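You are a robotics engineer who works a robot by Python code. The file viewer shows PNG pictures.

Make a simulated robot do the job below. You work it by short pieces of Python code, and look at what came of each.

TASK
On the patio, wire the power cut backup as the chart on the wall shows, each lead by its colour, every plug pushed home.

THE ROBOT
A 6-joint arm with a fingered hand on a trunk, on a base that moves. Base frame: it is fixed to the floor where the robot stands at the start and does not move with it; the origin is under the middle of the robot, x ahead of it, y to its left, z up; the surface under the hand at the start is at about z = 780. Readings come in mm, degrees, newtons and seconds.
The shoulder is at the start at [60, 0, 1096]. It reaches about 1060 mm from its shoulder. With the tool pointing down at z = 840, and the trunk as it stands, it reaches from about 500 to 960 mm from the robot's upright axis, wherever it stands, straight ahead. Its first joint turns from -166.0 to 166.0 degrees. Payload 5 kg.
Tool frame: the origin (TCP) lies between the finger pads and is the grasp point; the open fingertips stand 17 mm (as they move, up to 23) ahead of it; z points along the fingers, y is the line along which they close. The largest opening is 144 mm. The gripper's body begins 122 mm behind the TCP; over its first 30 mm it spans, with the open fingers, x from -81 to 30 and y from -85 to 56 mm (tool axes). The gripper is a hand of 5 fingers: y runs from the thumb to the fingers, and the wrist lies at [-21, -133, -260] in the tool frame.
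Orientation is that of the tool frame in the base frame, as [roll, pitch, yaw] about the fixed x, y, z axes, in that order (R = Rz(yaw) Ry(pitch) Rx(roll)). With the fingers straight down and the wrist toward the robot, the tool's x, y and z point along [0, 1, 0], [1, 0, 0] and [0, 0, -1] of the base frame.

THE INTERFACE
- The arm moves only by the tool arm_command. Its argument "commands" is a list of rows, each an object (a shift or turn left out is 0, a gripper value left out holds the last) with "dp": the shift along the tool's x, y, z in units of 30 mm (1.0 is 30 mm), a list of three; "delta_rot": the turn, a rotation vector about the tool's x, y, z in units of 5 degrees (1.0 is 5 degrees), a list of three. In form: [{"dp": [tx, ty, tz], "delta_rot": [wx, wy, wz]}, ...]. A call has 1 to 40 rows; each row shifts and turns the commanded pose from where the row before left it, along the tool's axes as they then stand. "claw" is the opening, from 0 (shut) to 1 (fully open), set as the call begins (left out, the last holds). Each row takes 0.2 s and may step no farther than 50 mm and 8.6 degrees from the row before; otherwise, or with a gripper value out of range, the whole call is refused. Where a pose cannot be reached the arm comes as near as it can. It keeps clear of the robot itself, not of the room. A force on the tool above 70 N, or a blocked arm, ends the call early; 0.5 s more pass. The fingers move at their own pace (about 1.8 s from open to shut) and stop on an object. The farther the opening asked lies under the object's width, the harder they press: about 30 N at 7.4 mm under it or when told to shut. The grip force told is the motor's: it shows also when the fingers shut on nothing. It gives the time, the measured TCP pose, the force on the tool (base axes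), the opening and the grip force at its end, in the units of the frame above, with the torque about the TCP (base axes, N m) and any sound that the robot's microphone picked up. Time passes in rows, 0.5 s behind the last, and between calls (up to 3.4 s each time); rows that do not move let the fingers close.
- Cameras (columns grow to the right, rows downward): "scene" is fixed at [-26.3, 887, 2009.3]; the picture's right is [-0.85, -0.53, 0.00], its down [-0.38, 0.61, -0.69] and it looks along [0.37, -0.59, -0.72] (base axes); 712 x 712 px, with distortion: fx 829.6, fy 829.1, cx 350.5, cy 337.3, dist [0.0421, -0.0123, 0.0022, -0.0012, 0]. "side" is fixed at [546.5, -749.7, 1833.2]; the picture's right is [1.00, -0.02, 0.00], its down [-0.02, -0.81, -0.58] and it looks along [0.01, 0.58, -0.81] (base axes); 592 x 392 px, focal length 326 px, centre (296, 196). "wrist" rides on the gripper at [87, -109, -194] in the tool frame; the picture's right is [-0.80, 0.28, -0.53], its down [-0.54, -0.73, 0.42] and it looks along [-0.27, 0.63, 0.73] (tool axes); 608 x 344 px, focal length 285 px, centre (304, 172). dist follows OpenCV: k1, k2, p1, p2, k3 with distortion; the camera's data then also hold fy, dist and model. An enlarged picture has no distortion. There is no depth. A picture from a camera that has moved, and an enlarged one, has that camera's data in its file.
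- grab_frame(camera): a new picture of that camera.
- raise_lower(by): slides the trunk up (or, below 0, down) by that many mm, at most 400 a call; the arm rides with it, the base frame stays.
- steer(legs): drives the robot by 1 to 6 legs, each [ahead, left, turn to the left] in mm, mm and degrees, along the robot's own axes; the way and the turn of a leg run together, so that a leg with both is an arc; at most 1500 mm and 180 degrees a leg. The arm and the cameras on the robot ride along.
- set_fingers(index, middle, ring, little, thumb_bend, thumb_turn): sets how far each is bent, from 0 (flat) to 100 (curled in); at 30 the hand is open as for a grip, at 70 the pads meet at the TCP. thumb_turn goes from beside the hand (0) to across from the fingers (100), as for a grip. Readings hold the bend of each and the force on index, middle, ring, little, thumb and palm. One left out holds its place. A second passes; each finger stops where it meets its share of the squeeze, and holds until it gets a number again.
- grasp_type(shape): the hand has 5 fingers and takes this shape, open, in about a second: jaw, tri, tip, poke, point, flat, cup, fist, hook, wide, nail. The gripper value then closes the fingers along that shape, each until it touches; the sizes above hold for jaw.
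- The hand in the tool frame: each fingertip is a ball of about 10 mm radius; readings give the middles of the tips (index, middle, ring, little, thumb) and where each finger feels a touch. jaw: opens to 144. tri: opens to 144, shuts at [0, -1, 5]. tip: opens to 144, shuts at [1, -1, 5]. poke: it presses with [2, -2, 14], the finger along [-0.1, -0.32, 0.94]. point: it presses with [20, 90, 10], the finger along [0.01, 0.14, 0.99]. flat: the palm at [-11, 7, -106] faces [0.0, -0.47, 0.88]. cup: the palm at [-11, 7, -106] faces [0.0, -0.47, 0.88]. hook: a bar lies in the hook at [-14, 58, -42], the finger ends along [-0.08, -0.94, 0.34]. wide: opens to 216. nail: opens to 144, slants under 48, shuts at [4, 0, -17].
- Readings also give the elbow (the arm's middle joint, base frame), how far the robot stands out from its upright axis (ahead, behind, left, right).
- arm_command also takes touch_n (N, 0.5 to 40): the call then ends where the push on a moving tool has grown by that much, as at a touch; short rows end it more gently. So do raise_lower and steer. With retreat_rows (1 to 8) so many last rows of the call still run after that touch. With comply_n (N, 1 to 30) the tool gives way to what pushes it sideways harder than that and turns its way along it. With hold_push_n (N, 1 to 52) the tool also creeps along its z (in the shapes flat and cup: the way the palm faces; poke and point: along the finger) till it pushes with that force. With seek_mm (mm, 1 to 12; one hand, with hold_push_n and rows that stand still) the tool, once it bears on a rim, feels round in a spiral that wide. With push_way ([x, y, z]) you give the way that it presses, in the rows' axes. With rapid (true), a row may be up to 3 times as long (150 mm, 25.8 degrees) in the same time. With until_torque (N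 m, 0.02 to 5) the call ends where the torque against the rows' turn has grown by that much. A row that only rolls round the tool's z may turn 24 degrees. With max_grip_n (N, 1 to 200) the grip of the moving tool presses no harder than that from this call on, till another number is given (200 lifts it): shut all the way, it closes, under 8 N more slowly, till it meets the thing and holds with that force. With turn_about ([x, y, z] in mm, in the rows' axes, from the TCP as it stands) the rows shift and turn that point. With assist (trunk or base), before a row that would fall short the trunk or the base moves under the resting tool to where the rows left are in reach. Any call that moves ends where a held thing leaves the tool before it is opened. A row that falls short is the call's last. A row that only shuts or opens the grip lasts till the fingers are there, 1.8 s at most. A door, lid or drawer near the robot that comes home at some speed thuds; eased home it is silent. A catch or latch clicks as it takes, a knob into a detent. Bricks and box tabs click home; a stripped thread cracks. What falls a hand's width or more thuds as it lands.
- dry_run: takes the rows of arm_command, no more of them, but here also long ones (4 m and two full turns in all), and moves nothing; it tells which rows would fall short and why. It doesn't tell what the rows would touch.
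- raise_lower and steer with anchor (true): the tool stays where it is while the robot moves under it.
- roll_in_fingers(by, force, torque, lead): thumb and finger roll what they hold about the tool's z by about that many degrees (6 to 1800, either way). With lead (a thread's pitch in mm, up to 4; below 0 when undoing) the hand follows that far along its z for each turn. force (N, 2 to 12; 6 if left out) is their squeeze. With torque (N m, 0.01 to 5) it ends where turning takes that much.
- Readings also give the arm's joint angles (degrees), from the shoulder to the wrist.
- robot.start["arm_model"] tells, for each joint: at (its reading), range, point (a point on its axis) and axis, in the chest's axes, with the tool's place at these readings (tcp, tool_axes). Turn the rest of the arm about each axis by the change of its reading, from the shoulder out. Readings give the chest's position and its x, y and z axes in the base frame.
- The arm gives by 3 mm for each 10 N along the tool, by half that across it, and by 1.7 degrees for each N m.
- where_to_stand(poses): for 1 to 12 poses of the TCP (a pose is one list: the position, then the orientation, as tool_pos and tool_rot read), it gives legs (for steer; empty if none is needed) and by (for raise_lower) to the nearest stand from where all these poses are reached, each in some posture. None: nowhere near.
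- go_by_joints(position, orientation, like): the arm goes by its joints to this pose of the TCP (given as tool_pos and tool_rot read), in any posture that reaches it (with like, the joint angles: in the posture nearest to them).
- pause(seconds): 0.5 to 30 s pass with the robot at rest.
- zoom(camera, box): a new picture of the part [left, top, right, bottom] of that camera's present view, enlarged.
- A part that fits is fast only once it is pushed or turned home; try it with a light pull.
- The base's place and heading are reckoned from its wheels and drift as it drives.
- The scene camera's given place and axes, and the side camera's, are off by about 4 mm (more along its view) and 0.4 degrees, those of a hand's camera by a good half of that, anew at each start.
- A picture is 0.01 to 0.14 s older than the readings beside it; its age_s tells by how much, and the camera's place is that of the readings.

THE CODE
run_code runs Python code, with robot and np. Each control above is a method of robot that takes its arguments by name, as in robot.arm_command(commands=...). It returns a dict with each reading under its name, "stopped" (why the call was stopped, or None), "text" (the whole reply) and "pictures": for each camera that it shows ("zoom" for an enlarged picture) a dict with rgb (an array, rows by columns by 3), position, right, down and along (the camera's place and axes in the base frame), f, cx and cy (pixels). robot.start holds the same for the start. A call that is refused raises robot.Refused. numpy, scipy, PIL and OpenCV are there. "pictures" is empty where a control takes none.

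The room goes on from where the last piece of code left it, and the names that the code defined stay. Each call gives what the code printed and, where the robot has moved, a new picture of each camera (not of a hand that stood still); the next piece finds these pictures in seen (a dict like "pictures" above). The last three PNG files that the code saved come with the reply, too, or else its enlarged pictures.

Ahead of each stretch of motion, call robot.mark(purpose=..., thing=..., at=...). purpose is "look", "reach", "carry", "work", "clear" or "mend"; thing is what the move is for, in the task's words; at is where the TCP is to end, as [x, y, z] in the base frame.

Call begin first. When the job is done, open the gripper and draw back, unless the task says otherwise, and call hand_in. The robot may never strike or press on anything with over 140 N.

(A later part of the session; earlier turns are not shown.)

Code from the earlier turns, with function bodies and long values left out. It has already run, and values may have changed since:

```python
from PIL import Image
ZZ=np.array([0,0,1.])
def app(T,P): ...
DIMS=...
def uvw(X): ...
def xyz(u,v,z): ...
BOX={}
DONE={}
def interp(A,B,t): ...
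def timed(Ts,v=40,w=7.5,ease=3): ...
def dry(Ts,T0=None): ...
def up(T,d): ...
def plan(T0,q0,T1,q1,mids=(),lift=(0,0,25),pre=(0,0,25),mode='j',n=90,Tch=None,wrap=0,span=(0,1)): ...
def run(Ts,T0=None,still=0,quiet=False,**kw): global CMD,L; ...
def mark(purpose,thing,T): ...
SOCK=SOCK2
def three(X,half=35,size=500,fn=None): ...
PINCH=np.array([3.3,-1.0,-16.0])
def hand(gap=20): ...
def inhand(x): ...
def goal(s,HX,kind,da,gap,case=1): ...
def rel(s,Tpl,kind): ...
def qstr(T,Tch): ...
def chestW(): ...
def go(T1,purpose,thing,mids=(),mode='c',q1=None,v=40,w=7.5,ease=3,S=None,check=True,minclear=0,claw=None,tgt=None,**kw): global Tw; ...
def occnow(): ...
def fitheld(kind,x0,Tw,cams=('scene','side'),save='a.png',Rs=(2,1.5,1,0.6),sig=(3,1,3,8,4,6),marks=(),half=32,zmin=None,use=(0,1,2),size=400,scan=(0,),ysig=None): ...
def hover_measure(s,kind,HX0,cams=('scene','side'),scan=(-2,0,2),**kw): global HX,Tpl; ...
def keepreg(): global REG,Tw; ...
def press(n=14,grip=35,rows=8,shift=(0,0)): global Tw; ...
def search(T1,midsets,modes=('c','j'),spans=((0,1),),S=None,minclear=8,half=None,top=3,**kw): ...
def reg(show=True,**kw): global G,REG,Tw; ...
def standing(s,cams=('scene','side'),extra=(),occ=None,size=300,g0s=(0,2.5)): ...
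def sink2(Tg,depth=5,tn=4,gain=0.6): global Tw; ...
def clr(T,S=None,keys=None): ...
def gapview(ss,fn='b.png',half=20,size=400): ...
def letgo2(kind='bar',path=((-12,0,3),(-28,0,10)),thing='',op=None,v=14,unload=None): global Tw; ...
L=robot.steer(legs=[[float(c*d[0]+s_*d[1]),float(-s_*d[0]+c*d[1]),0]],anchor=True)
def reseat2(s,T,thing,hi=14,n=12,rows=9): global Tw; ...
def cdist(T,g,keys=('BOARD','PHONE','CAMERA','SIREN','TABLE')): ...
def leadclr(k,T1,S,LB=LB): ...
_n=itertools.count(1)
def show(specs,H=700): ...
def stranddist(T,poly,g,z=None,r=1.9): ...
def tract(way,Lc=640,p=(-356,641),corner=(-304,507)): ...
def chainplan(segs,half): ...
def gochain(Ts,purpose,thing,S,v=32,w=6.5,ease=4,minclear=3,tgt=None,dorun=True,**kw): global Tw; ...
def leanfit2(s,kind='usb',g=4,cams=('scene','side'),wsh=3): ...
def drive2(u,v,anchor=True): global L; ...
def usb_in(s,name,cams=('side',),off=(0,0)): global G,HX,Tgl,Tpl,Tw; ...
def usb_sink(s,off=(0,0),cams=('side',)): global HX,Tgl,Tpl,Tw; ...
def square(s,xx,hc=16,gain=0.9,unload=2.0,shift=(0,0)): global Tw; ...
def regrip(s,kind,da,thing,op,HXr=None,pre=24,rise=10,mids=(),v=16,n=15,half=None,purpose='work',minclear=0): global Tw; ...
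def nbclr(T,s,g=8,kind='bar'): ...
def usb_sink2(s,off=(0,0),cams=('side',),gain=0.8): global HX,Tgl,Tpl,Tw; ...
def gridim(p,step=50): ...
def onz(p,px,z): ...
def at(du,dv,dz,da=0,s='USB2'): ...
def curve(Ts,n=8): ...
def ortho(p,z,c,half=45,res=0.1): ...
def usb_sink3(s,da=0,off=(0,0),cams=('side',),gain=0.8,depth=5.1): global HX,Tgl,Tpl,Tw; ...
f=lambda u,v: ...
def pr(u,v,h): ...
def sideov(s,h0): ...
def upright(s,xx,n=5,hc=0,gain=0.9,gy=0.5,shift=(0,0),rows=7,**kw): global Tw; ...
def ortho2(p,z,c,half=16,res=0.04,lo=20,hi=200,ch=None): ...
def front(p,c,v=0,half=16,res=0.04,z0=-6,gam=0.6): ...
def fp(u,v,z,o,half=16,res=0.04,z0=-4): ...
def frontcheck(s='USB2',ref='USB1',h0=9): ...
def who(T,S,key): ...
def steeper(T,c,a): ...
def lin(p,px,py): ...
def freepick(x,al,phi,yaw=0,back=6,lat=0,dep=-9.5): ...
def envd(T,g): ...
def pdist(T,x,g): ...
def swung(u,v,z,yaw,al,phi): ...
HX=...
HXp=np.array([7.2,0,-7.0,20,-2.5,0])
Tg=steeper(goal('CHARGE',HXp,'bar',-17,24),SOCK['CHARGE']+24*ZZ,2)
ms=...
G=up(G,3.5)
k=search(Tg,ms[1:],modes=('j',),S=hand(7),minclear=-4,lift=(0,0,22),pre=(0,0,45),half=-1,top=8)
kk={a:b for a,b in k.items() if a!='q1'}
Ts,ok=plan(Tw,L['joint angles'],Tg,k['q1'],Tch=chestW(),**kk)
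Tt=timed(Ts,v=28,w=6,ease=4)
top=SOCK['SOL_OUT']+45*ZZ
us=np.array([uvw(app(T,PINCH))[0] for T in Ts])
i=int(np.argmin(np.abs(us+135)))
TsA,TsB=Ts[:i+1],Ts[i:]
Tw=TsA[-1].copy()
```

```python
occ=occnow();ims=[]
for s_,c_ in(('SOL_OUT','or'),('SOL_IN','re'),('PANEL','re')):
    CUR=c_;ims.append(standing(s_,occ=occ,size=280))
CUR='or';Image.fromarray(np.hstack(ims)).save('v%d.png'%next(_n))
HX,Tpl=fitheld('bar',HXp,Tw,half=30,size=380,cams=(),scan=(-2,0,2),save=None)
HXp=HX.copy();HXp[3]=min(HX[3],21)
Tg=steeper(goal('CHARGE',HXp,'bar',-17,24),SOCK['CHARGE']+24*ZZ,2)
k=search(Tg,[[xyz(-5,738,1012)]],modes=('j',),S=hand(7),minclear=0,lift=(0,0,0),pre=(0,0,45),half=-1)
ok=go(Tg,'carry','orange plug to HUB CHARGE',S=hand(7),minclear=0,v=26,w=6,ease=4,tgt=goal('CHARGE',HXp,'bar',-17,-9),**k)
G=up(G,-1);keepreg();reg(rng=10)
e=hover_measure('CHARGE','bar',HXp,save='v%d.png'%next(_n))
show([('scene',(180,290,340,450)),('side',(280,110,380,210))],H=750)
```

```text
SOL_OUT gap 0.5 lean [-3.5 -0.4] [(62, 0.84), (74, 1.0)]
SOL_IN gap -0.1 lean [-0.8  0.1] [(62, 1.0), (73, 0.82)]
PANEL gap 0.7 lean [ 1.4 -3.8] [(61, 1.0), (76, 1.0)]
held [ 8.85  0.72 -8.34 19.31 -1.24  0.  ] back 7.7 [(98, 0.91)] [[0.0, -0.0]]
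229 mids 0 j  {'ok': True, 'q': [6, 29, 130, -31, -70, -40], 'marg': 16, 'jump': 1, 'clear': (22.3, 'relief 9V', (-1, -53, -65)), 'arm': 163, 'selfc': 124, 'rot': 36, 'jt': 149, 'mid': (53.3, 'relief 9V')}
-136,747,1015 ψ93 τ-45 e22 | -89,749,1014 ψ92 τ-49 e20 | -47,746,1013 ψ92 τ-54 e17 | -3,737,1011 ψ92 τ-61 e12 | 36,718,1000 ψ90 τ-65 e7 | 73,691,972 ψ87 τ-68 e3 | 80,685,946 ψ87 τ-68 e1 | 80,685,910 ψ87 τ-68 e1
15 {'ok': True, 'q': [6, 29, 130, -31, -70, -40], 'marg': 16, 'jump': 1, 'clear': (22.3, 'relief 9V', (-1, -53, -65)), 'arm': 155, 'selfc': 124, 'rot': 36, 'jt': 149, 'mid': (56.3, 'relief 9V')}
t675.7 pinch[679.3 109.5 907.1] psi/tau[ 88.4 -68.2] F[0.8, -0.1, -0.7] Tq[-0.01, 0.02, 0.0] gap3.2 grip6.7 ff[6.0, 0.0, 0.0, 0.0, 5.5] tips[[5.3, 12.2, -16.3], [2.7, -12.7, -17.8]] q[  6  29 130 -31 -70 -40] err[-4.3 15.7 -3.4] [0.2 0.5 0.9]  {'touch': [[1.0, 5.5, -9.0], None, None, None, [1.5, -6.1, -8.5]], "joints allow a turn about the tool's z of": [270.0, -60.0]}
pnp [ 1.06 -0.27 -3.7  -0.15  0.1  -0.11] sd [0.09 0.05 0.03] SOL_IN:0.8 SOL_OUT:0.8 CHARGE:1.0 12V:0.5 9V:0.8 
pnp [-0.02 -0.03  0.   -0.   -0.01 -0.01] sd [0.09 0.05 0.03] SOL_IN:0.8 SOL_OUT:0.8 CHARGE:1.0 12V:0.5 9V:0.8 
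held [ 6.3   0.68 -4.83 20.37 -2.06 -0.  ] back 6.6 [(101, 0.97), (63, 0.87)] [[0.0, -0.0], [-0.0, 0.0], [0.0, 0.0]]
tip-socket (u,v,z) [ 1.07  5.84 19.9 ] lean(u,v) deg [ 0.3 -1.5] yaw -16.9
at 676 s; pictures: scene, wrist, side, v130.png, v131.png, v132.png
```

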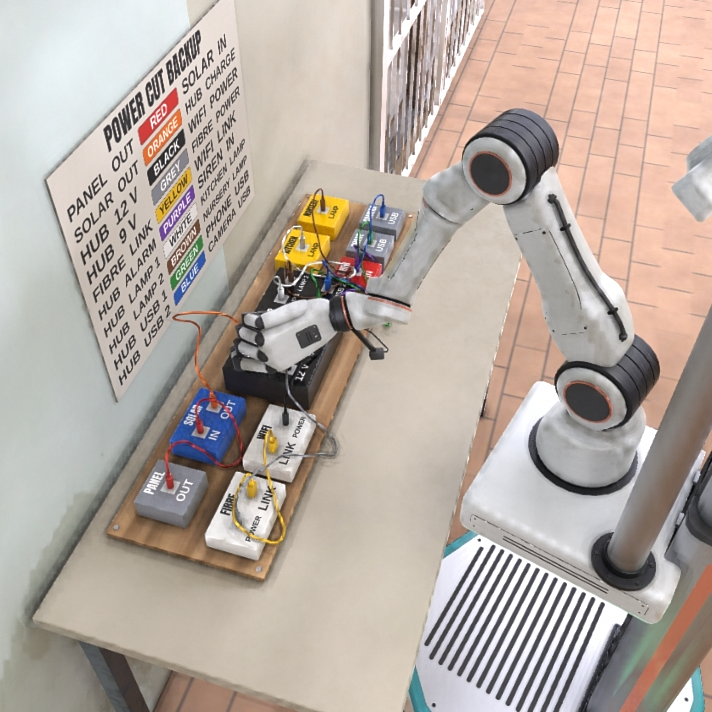

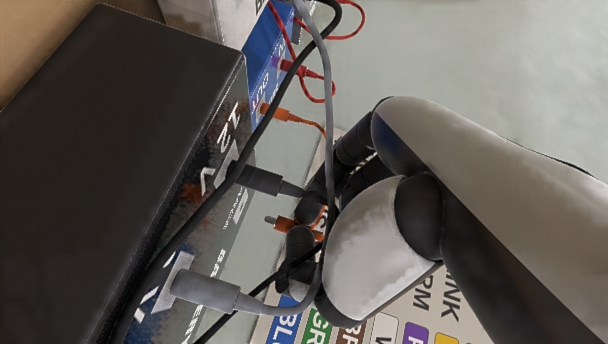

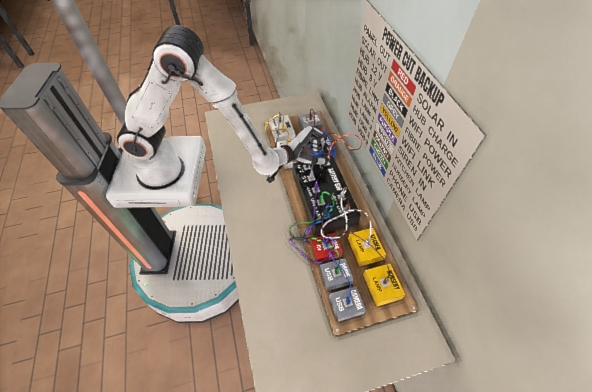

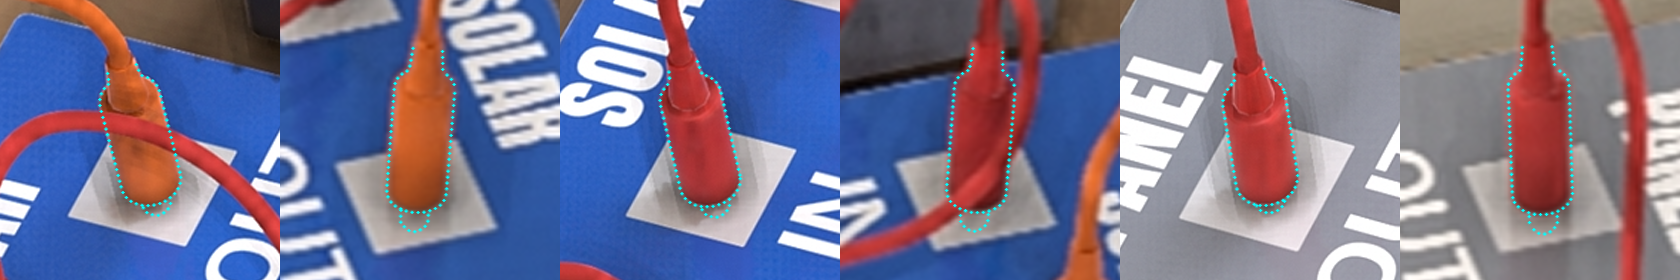

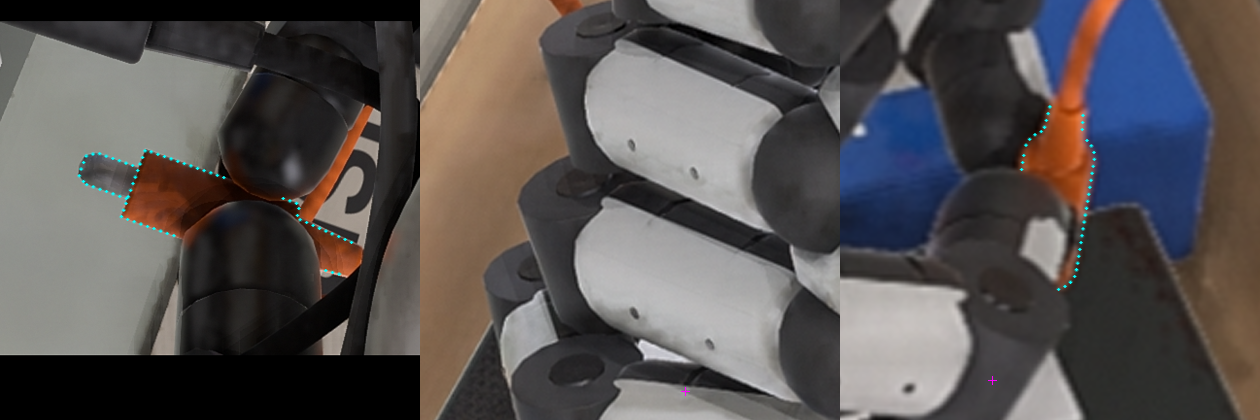

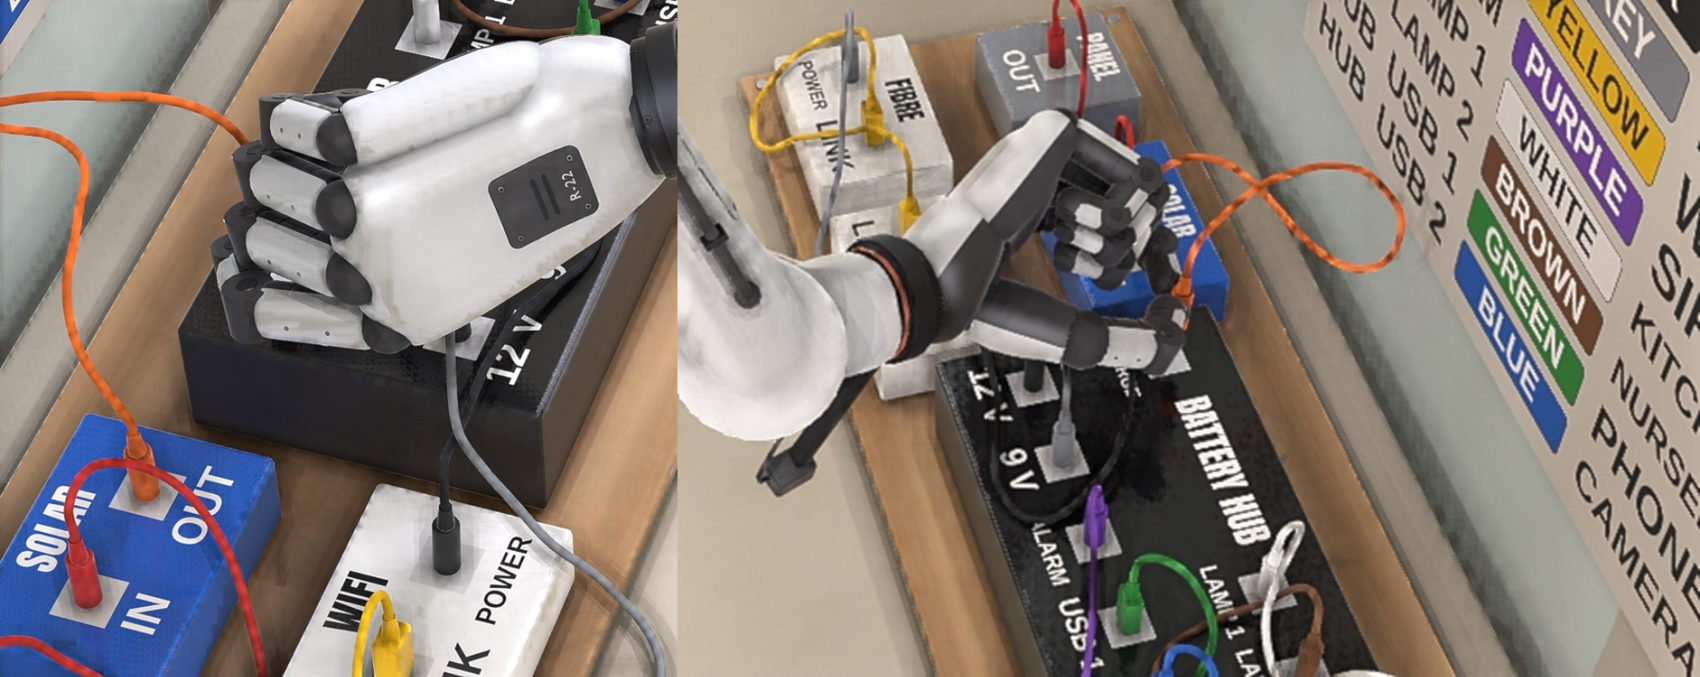

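```python
s='CHARGE'
for a in(0,2,3.5):
    for da in(-20,-18,-17,-16,-14):
        T=goal(s,HX,'bar',da,-10);T=steeper(T,app(T,[1.3,0,-9]),a);print(a,da,clr(T,hand(5))[:3])
```

```text
0 -20 [(0.9, 'relief 12V'), (7.0, 'HUB'), (7.1, 'relief 9V')]
0 -18 [(3.1, 'relief 12V'), (4.7, 'relief 9V'), (5.8, 'plug 9V')]
0 -17 [(3.5, 'relief 9V'), (4.1, 'relief 12V'), (5.1, 'plug 9V')]
0 -16 [(2.4, 'relief 9V'), (4.4, 'plug 9V'), (5.2, 'relief 12V')]
0 -14 [(0.3, 'relief 9V'), (3.2, 'plug 9V'), (7.0, 'HUB')]
2 -20 [(1.9, 'relief 12V'), (6.8, 'relief 9V'), (7.5, 'HUB')]
2 -18 [(4.0, 'relief 12V'), (4.5, 'relief 9V'), (6.8, 'plug 9V')]
2 -17 [(3.3, 'relief 9V'), (5.1, 'relief 12V'), (6.1, 'plug 9V')]
2 -16 [(2.3, 'relief 9V'), (5.5, 'plug 9V'), (6.2, 'relief 12V')]
2 -14 [(0.4, 'relief 9V'), (4.6, 'plug 9V'), (7.5, 'HUB')]
3.5 -20 [(2.9, 'relief 12V'), (6.7, 'relief 9V'), (7.8, 'HUB')]
3.5 -18 [(4.5, 'relief 9V'), (5.0, 'relief 12V'), (7.6, 'plug 9V')]
3.5 -17 [(3.4, 'relief 9V'), (6.0, 'relief 12V'), (7.0, 'plug 9V')]
3.5 -16 [(2.4, 'relief 9V'), (6.5, 'plug 9V'), (7.1, 'relief 12V')]
3.5 -14 [(0.6, 'relief 9V'), (5.7, 'plug 9V'), (7.8, 'HUB')]
at 676 s; pictures: none, as the robot has not moved
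```

```python
Tg=steeper(goal(s,HX,'bar',-18,0),SOCK[s],1.5)
mark('work','orange plug into HUB CHARGE',up(Tg,-9))
run(timed([interp(Tw,up(Tg,3.5),t) for t in np.linspace(0,1,6)],v=6,w=2.5,ease=1.5),T0=Tw,quiet=True)
keepreg();G0=G.copy();r0=uvw(Tw[:3,3]-Tg[:3,3]);reg();r1=uvw(Tw[:3,3]-Tg[:3,3]);print('at 3.5: reading',r0,'camera',r1,L['force'],L['grasp_force'],L['touch'])
if np.linalg.norm(r1-r0)>2.5: G=G0;keepreg();print('kept reading')
HX,Tpl=fitheld('bar',HX,Tw,marks=[SOCK[s]],half=36,size=560,cams=('side',),sig=(2,1,2,4,3,3),save='v%d.png'%next(_n));e=rel(s,Tpl,'bar')
```

```text
pnp [-1.28 -1.57  0.79  0.08 -0.01 -0.03] sd [0.2  0.08 0.03] SOL_IN:0.4 CHARGE:0.8 12V:0.1 9V:0.8 
at 3.5: reading [-1.12  0.92  3.26] camera [ 0.04 -0.72  3.99] [0.4, 1.1, 1.7] 14.8 [[0.8, 5.0, -7.9], None, None, None, [1.1, -5.9, -8.2]]
held [ 5.79  1.01 -4.13 19.99 -2.24 -0.  ] back 6.3 [(102, 0.91), (66, 0.83)] [[-0.0, -0.0], [0.0, -0.1]]
tip-socket (u,v,z) [0.07 0.12 4.19] lean(u,v) deg [-0.3 -1.6] yaw -18.1
at 678 s; pictures: scene, wrist, side, v133.png
```

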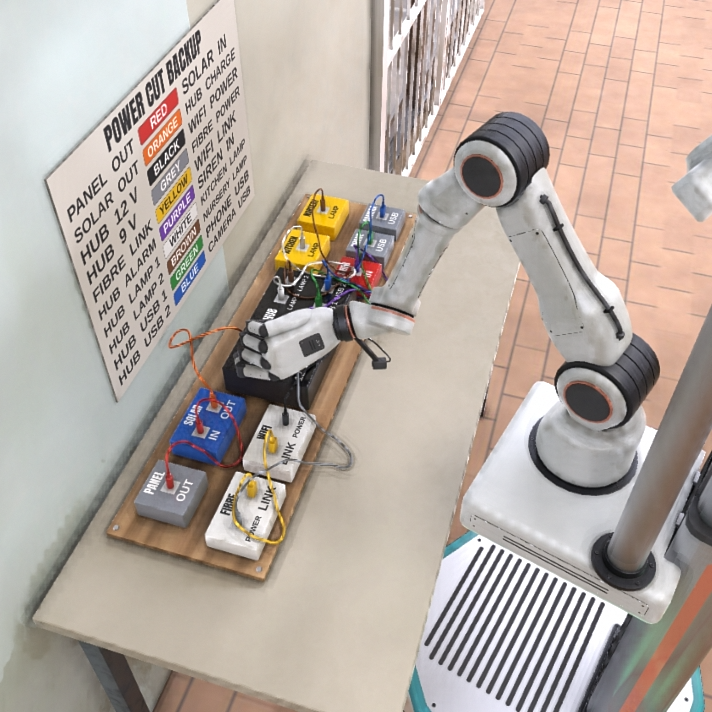

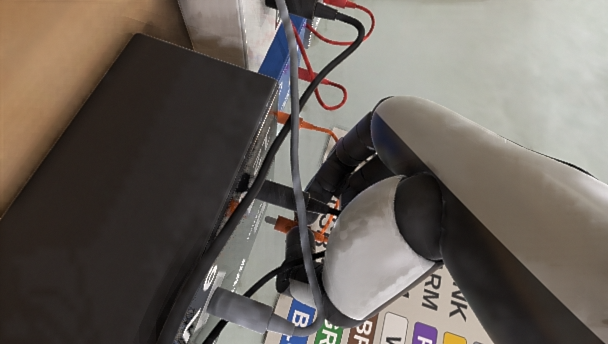

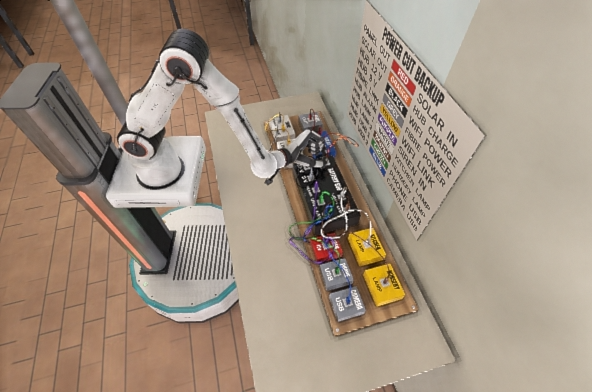

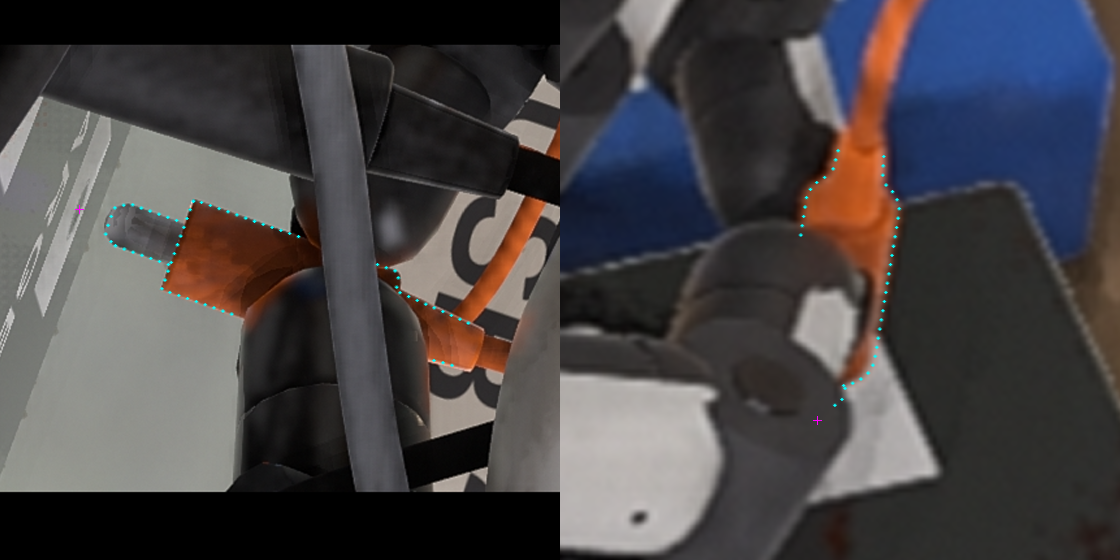

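```python
Tg=Tgl=up(Tw,-(app(Tpl,[0,0,DIMS['bar']['L']/2+DIMS['bar']['nL']])-SOCK[s]))
d=sink2(Tg,depth=5,gain=1.0);print(L['grasp_force'],L['touch'])
if d[2]<-2.0:
    h=press(n=15,rows=14,grip=35,shift=(0,-0.8));print(uvw(Tw[:3,3]-Tgl[:3,3]))
DONE_=DONE.get(s);DONE[s]='or1';CUR='or'
Image.fromarray(standing(s,cams=('side',),occ=occnow(),size=500)).save('v%d.png'%next(_n));DONE.pop(s)
gapview([s],fn='v%d.png'%next(_n),half=26,size=600)
```

```text
entered: tool vs rim pose [-0.39 -0.22 -2.55] F(u,v,z) [-1.04 -0.04  2.4 ] stop 
15.3 [[1.3, 5.1, -8.6], None, None, None, [0.6, -5.3, -7.9]]
press: sank 8.5 F [-1.1, -0.4, 12.4] mean [-0.28, 0.88, 10.74] grip 30.3 [[-0.5, 6.4, -8.1], None, None, None, [1.8, -5.4, -8.4]] heard: snap 
[  0.65  -1.61 -11.05]
CHARGE gap 1.1 lean [0.1 0.8] [(64, 0.86)]
at 683 s; pictures: scene, wrist, side, v134.png, v135.png
```

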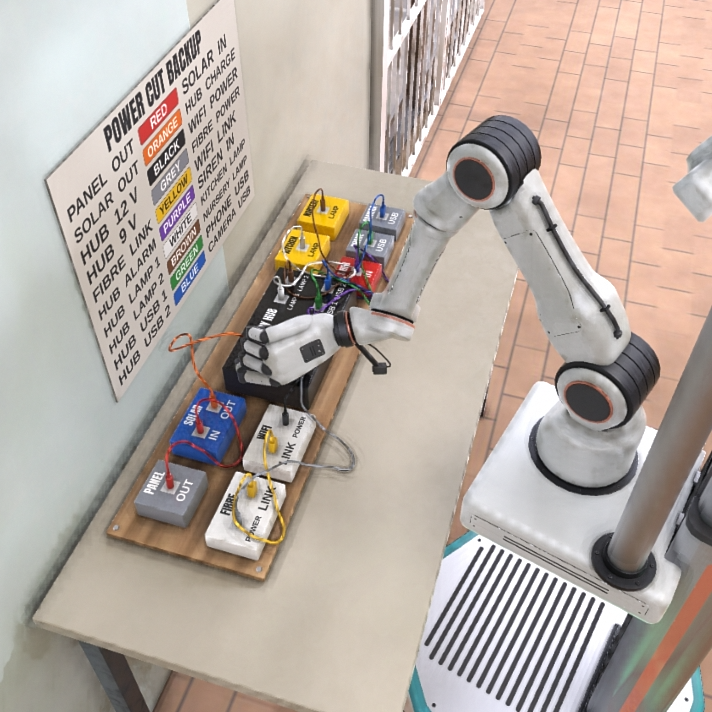

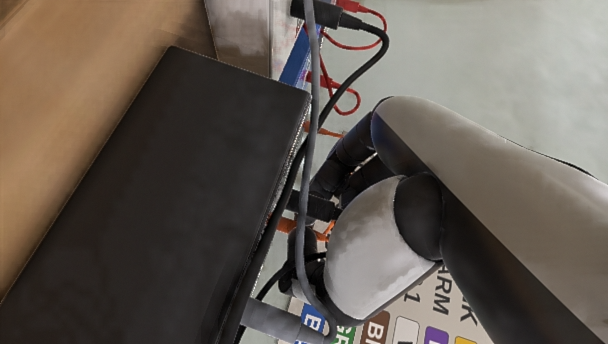

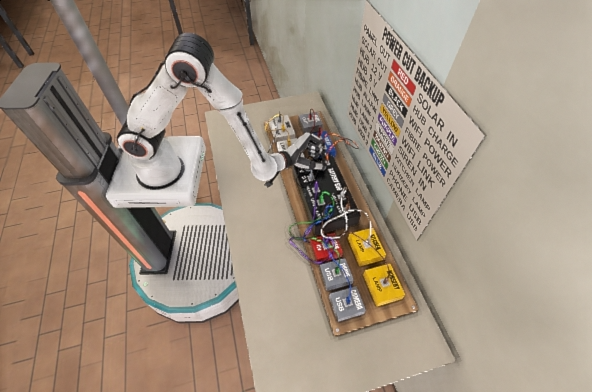

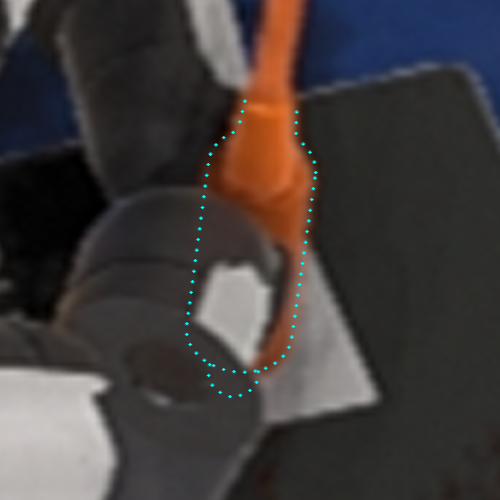

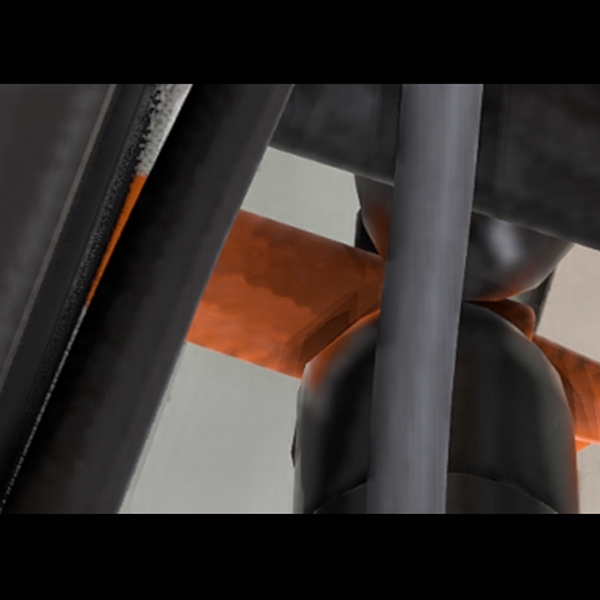

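```python
h=press(n=15,rows=6,grip=35);DONE[s]='or1'
Image.fromarray(standing(s,cams=('side',),occ=occnow(),size=500)).save('v%d.png'%next(_n))
T=Tw.copy();h=T[:3,2].copy();h[2]=0;h/=np.linalg.norm(h);y=np.cross(ZZ,h)*np.sign(T[:3,1]@np.cross(ZZ,h));print(uvw(h),uvw(y))
for a,b,c in((0,0,3),(-4,0,10),(-10,0,24),(-18,0,50),(-28,6,90)):
    T1=up(T,a*h+b*y+c*ZZ);print((a,b,c),clr(T1,hand(14))[:4],nbclr(T1,s,g=14))
```

```text
press: sank -0.0 F [-0.5, 0.3, 16.8] mean [-0.7, 0.78, 14.66] grip 29.5 [[0.5, 5.9, -8.3], None, None, None, [1.2, -5.5, -7.9]] heard:  
CHARGE gap 1.1 lean [0.2 0.6] [(64, 0.84)]
[0.3  0.95 0.  ] [-0.95  0.3  -0.  ]
(0, 0, 3) [(-0.7, 'plug CHARGE'), (0.8, 'relief 9V'), (2.1, 'relief CHARGE'), (3.9, 'plug 9V')] 0.9
(-4, 0, 10) [(1.2, 'plug CHARGE'), (2.5, 'relief 9V'), (4.5, 'relief CHARGE'), (8.0, 'plug 9V')] 2.4
(-10, 0, 24) [(8.6, 'relief 9V'), (9.1, 'relief CHARGE'), (11.4, 'plug CHARGE'), (17.1, 'plug 9V')] 11.4
(-18, 0, 50) [(25.9, 'relief 9V'), (26.7, 'relief CHARGE'), (35.2, 'relief 12V'), (36.6, 'plug 9V')] 35.9
(-28, 6, 90) [(60.3, 'relief 12V'), (60.6, 'relief 9V'), (65.5, 'relief CHARGE'), (73.2, 'plug 12V')] 75.7
at 685 s; pictures: scene, wrist, side, v136.png
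```

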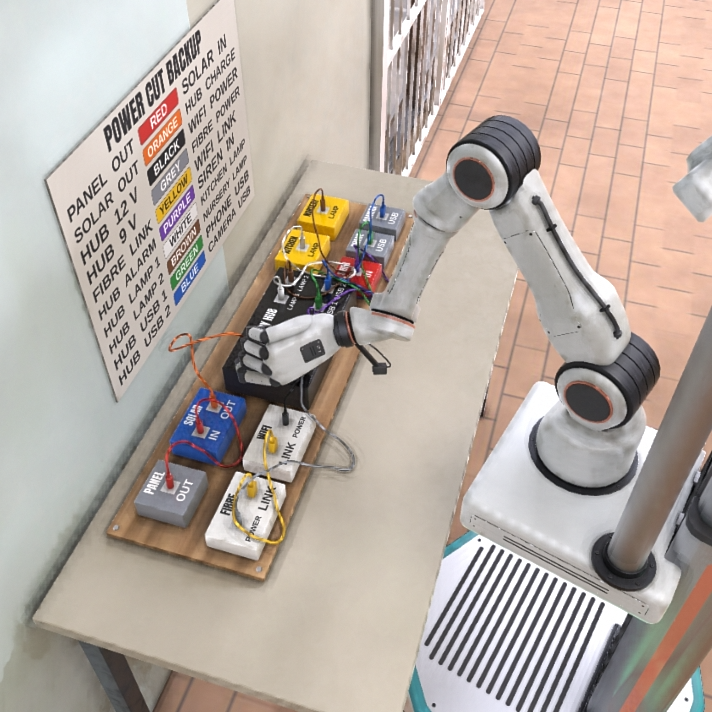

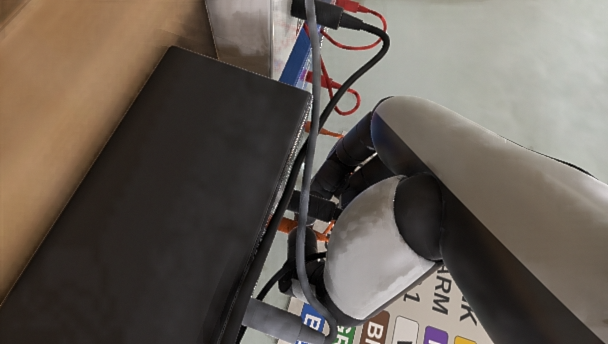

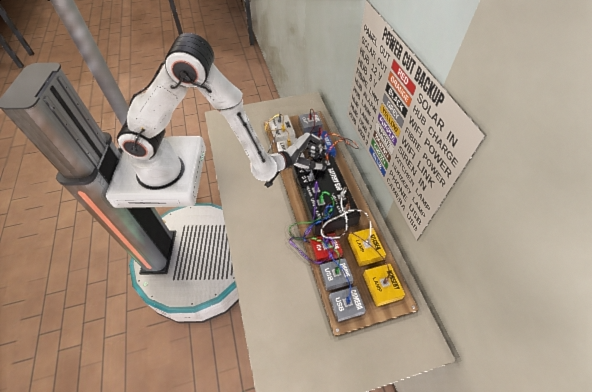

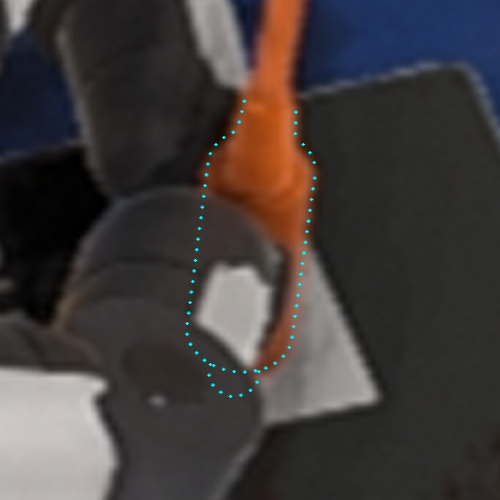

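```python
letgo2('bar',path=((-4,1,8),(-10,1,22),(-18,2,48),(-28,10,88)),thing='orange plug in HUB CHARGE',op=13.5,v=13)
reg(rng=8)
gapview(['CHARGE','12V','9V','SOL_OUT'],fn='v%d.png'%next(_n),size=420)
occ=occnow();ims=[]
for s_,c_ in(('CHARGE','or'),('SOL_OUT','or'),('SOL_IN','re'),('PANEL','re')):
    CUR=c_;ims.append(standing(s_,occ=occ,size=210))
Image.fromarray(np.hstack(ims)).save('v%d.png'%next(_n))
show([('scene',(130,290,370,530)),('side',(260,100,380,210))],H=750)
```

```text
t687.7 pinch[643.7 118.8 963.3] psi/tau[ 87.4 -68.3] F[-0.4, -0.4, -0.1] Tq[0.04, 0.02, 0.0] gap14.6 grip0.0 ff[0.0, 0.0, 0.0, 0.1, 0.1] tips[[4.1, 17.8, -15.6], [3.5, -17.6, -17.8]] q[  5  17 138 -32 -66 -37] err[-5.6 15.  -2.3] [-0.2  0.   0.9]  {"joints allow a turn about the tool's z of": [270.0, -60.0]}
pnp [ 1.46  0.59  0.84 -0.01 -0.16  0.16] sd [0.06 0.03 0.03] PANEL:0.5 SOL_IN:0.8 SOL_OUT:0.9 CHARGE:0.6 12V:0.4 9V:0.3 W_POW:0.5 
CHARGE gap 1.3 lean [ 0.1 -0.4] [(89, 0.89)]
SOL_OUT gap 0.6 lean [-2.5 -0.3] [(62, 0.85), (73, 1.0)]
SOL_IN gap -0.5 lean [-0.3  0.8] [(62, 1.0), (39, 0.21)]
PANEL gap 0.5 lean [ 1.4 -3.8] [(59, 1.0), (35, 1.0)]
at 688 s; pictures: scene, wrist, side, v137.png, v138.png, v139.png
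```

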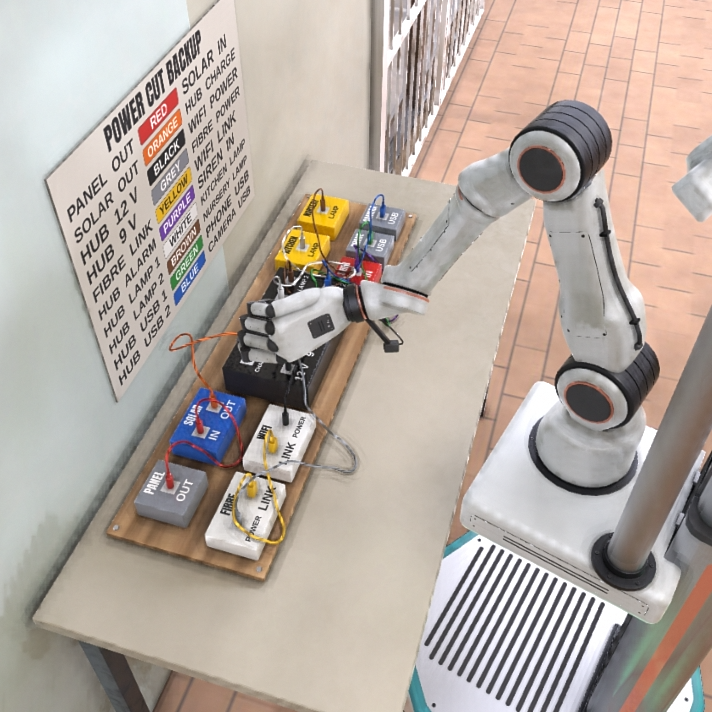

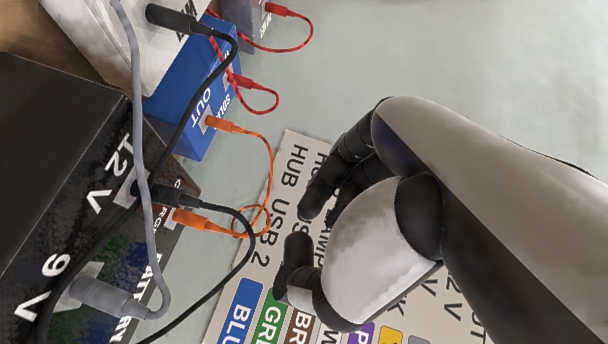

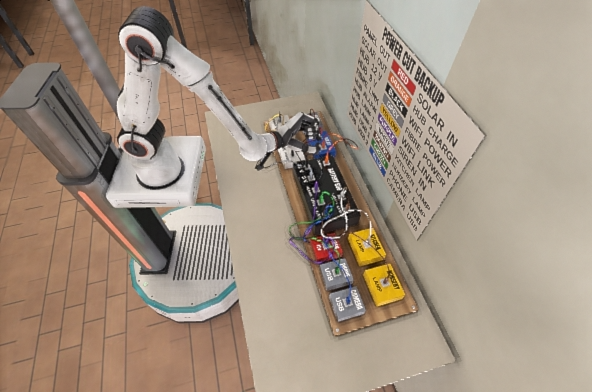

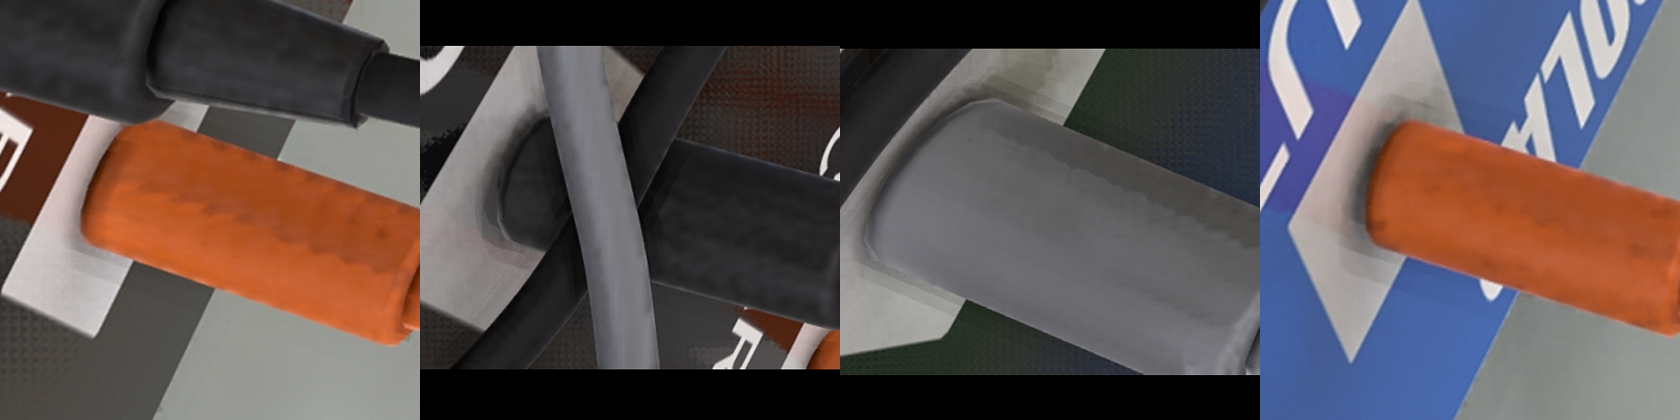

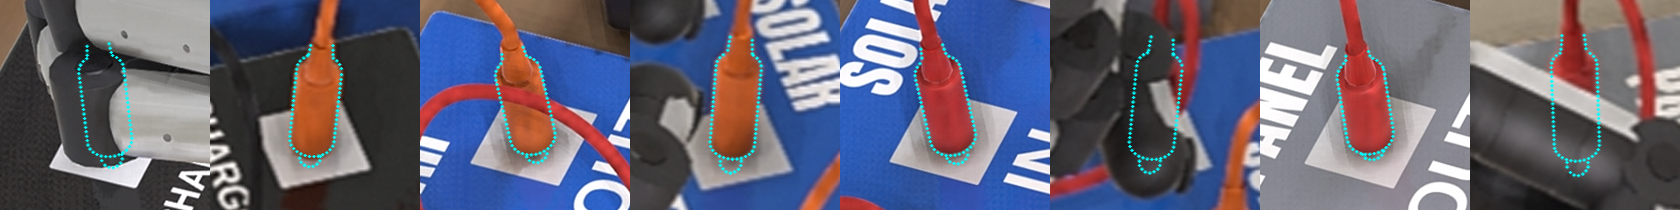

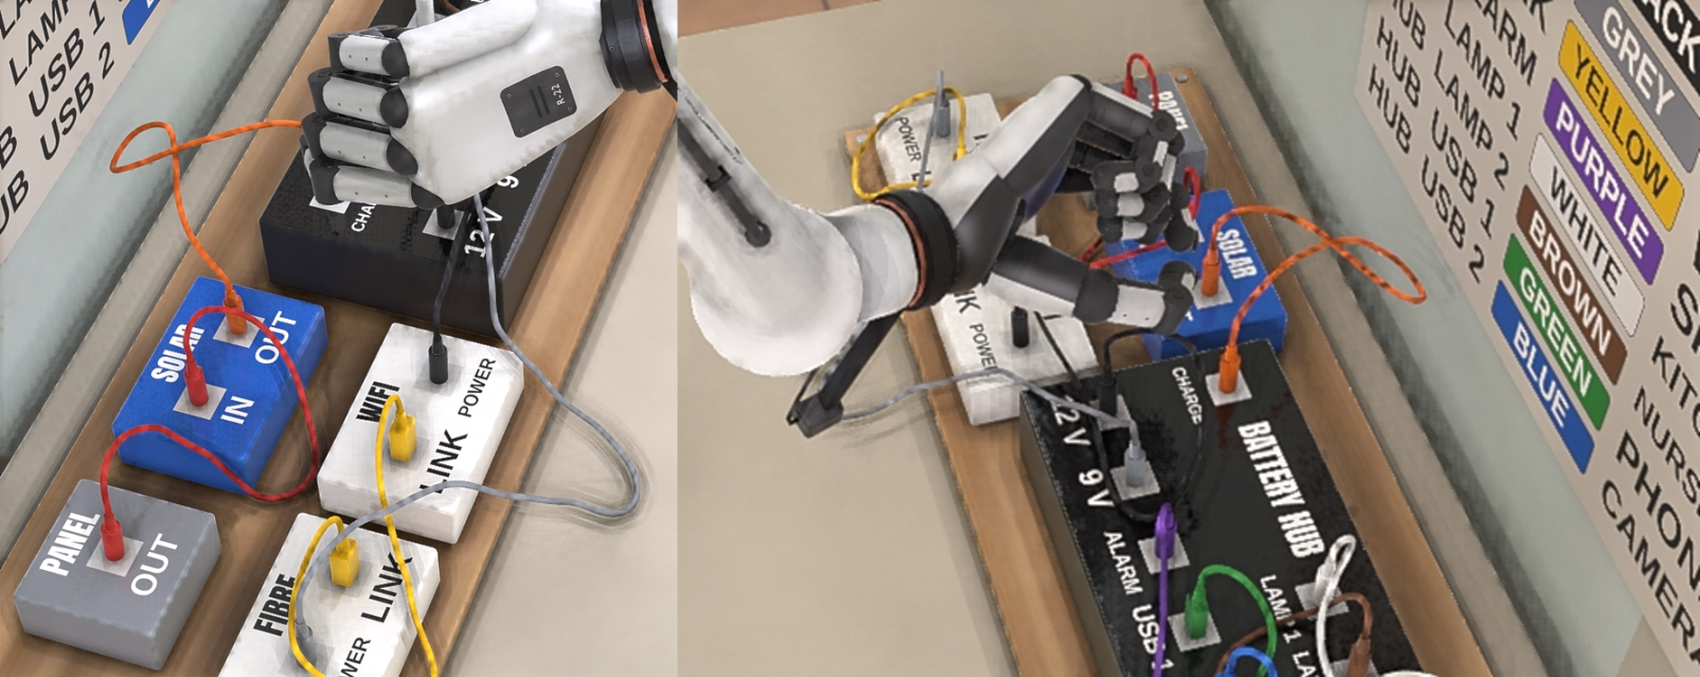

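```python
HXr=np.array([8.0,-0.8,-11.0,27,0,0])
for s_,das in(('SOL_OUT',(0,3,5,7)),('PANEL',(-20,-10,0,10,20))):
    sv=DONE.pop(s_)
    for da in das:
        T=goal(s_,HXr,'bar',da,-9);h=T[:3,2].copy();h[2]=0;h/=np.linalg.norm(h)
        print(s_,da,clr(T,hand(14))[:3],clr(up(T,-9*h+2*ZZ),hand(14))[:1],clr(up(T,-22*h+18*ZZ),hand(14))[:1],nbclr(T,s_,g=14),'cam',uvw(app(T,[87,-109,-194])).round(0),qstr(T,chestW()).split(' / ')[-1])
    DONE[s_]=sv
```

```text
SOL_OUT 0 [(2.2, 'plug SOL_IN'), (5.7, 'relief SOL_IN'), (7.1, 'SOLAR')] [(7.9, 'HUB')] [(15.0, 'HUB')] 2.0 cam [ 84. 516. 857.] [-1, 38, 119, -45, -67, -33] self138 arm87
SOL_OUT 3 [(4.1, 'plug SOL_IN'), (6.3, 'HUB'), (7.1, 'SOLAR')] [(6.7, 'HUB')] [(13.8, 'HUB')] 2.0 cam [ 94. 522. 857.] [0, 39, 118, -50, -68, -31] self137 arm84
SOL_OUT 5 [(5.5, 'plug SOL_IN'), (5.7, 'HUB'), (7.1, 'SOLAR')] [(5.8, 'HUB')] [(13.0, 'HUB')] 2.0 cam [101. 526. 857.] [0, 39, 116, -53, -69, -29] self136 arm82
SOL_OUT 7 [(5.1, 'HUB'), (6.8, 'plug SOL_IN'), (7.1, 'SOLAR')] [(5.1, 'HUB')] [(12.4, 'HUB')] 2.0 cam [107. 531. 857.] [1, 40, 115, -55, -70, -28] self135 arm81
PANEL -20 [(6.9, 'PANEL'), (14.1, 'relief F_POW'), (26.6, 'plug F_POW')] [(8.9, 'PANEL')] [(24.9, 'PANEL')] 2.0 cam [-171.  491.  857.] [-36, 37, 122, 16, -55, -59] self149 arm118
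PANEL -10 [(6.9, 'PANEL'), (15.6, 'relief F_POW'), (20.9, 'relief F_LINK')] [(8.9, 'PANEL')] [(24.9, 'PANEL')] 2.0 cam [-132.  500.  857.] [-30, 37, 122, -3, -57, -51] self147 arm113
PANEL 0 [(6.9, 'PANEL'), (15.6, 'relief F_LINK'), (18.2, 'relief F_POW')] [(8.9, 'PANEL')] [(24.1, 'relief F_POW')] 2.0 cam [-96. 516. 857.] [-25, 38, 120, -22, -59, -43] self146 arm109
PANEL 10 [(6.9, 'PANEL'), (8.8, 'WIFI'), (13.9, 'relief F_LINK')] [(8.9, 'PANEL')] [(24.7, 'relief F_POW')] 2.0 cam [-63. 538. 857.] [-20, 39, 116, -39, -62, -35] self143 arm103
PANEL 20 [(-7.1, 'plug W_POW'), (-4.6, 'relief W_POW'), (6.9, 'PANEL')] [(1.3, 'plug W_POW')] [(15.9, 'relief W_POW')] 2.0 cam [-35. 565. 857.] [-16, 42, 111, -53, -67, -27] self138 arm87
at 688 s; pictures: none, as the robot has not moved
```

```python
ok=regrip('SOL_OUT','bar',4,'orange plug in SOLAR OUT',14,HXr=HXr,pre=21,rise=22,mids=[xyz(5,675,935)],v=18,purpose='reach',minclear=2)
G0=G.copy();reg();print(uvw(app(Tw,PINCH)-app(goal('SOL_OUT',HXr,'bar',4,-8),PINCH)))
three(SOCK['SOL_OUT']+22*ZZ,half=45,size=520,fn='v%d.png'%next(_n));
```

```text
clear [(4.8, 'plug SOL_IN'), (6.4, 'HUB'), (8.1, 'SOLAR')]
132 mids 0 j  {'ok': True, 'q': [0, 39, 117, -51, -68, -30], 'marg': 9, 'jump': 1, 'clear': (4.8, 'plug SOL_IN', (8, 42, -26)), 'arm': 86, 'selfc': 137, 'rot': 23, 'jt': 78, 'mid': (24.7, 'HUB')}
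61,656,959 ψ86 τ-68 e1 | 36,663,953 ψ90 τ-68 e1 | 15,671,943 ψ94 τ-67 e1 | -1,677,926 ψ98 τ-66 e0 | -13,683,903 ψ102 τ-65 e0 | -22,690,876 ψ105 τ-63 e0 | -23,698,857 ψ107 τ-62 e0 | -24,712,851 ψ108 τ-63 e0
12 {'ok': True, 'q': [0, 39, 117, -51, -68, -30], 'marg': 9, 'jump': 0, 'clear': (4.8, 'plug SOL_IN', (8, 42, -26)), 'arm': 85, 'selfc': 137, 'rot': 23, 'jt': 78, 'mid': (22.5, 'HUB')}
t690.6 pinch[675.7 216.4 856.5] psi/tau[109.4 -63. ] F[-0.8, 0.1, 0.6] Tq[-0.01, -0.01, 0.02] gap13.8 grip0.0 ff[0.0, 0.0, 0.1, 0.1, 0.0] tips[[4.1, 17.8, -15.6], [3.6, -17.6, -16.8]] q[  0  39 117 -51 -68 -30] err[-8.  14.   4.8] [0.1 0.  0.8]  {"joints allow a turn about the tool's z of": [260.0, -70.0]}
[-0.8, 0.1, 0.6] None
pnp [ 1.02 -0.97 -1.44 -0.08  0.18 -0.04] sd [0.07 0.3  0.11] PANEL:0.4 W_LINK:0.1 W_POW:0.9 REJECTED
[-0.95 -0.6   2.02]
at 691 s; pictures: scene, wrist, side, v140.png
```

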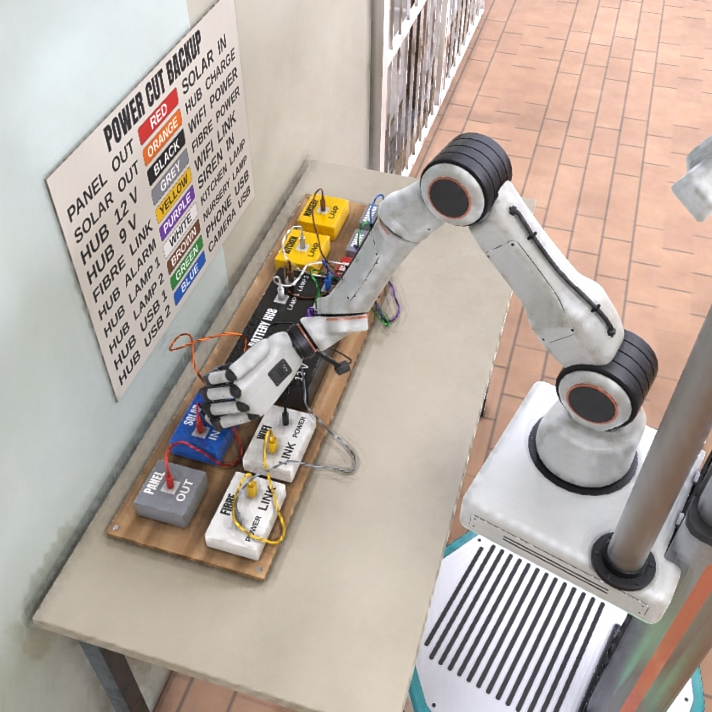

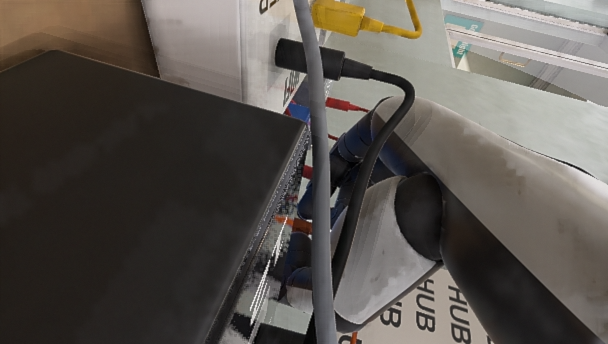

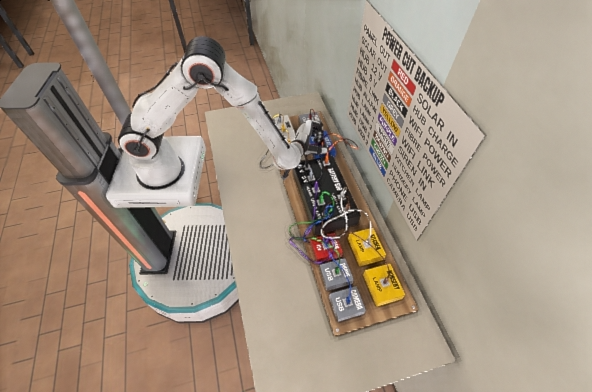

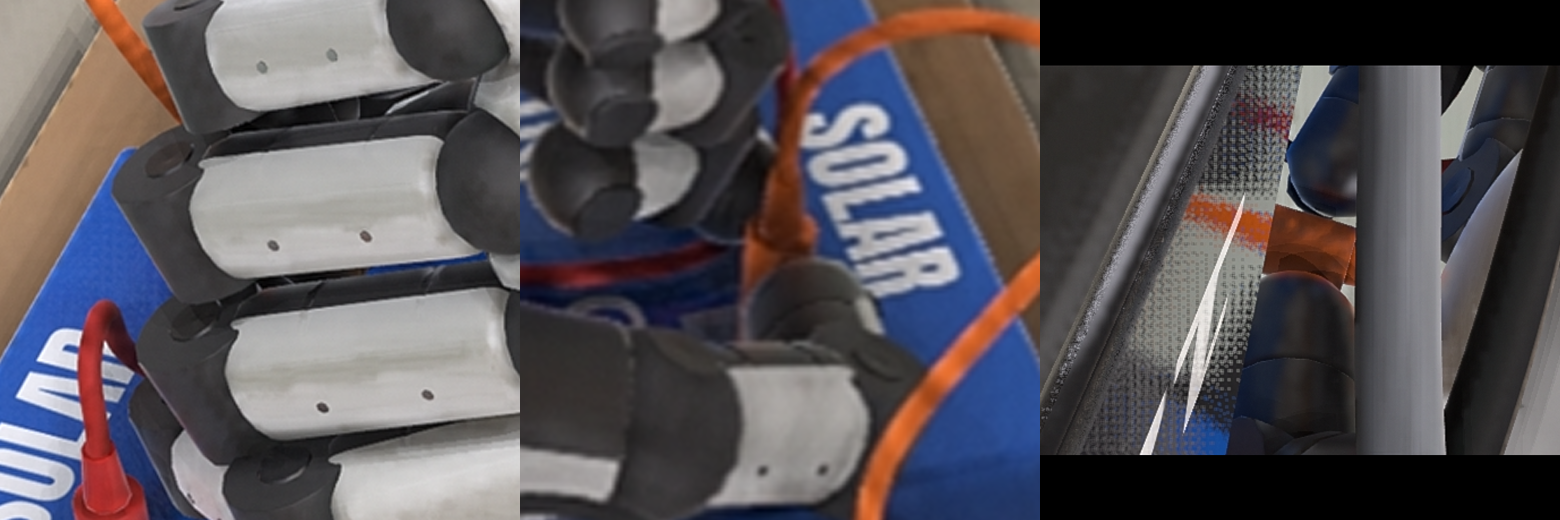

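```python
mark('work','press the orange plug home in SOLAR OUT',up(Tw,-1))
h=press(n=15,rows=14,grip=35);print(L['finger_gap'])
CUR='or';Image.fromarray(standing('SOL_OUT',cams=('side',),occ=occnow(),size=400)).save('v%d.png'%next(_n))
```

```text
press: sank 4.5 F [-1.3, 3.8, 14.7] mean [-1.18, 2.66, 14.45] grip 30.1 [[4.8, 6.4, -15.7], None, None, None, [1.0, -4.3, -18.4]] heard:  
6.4
SOL_OUT gap 2.1 lean [-0.4 -2.9] [(32, 0.84)]
at 695 s; pictures: scene, wrist, side, v141.png
```

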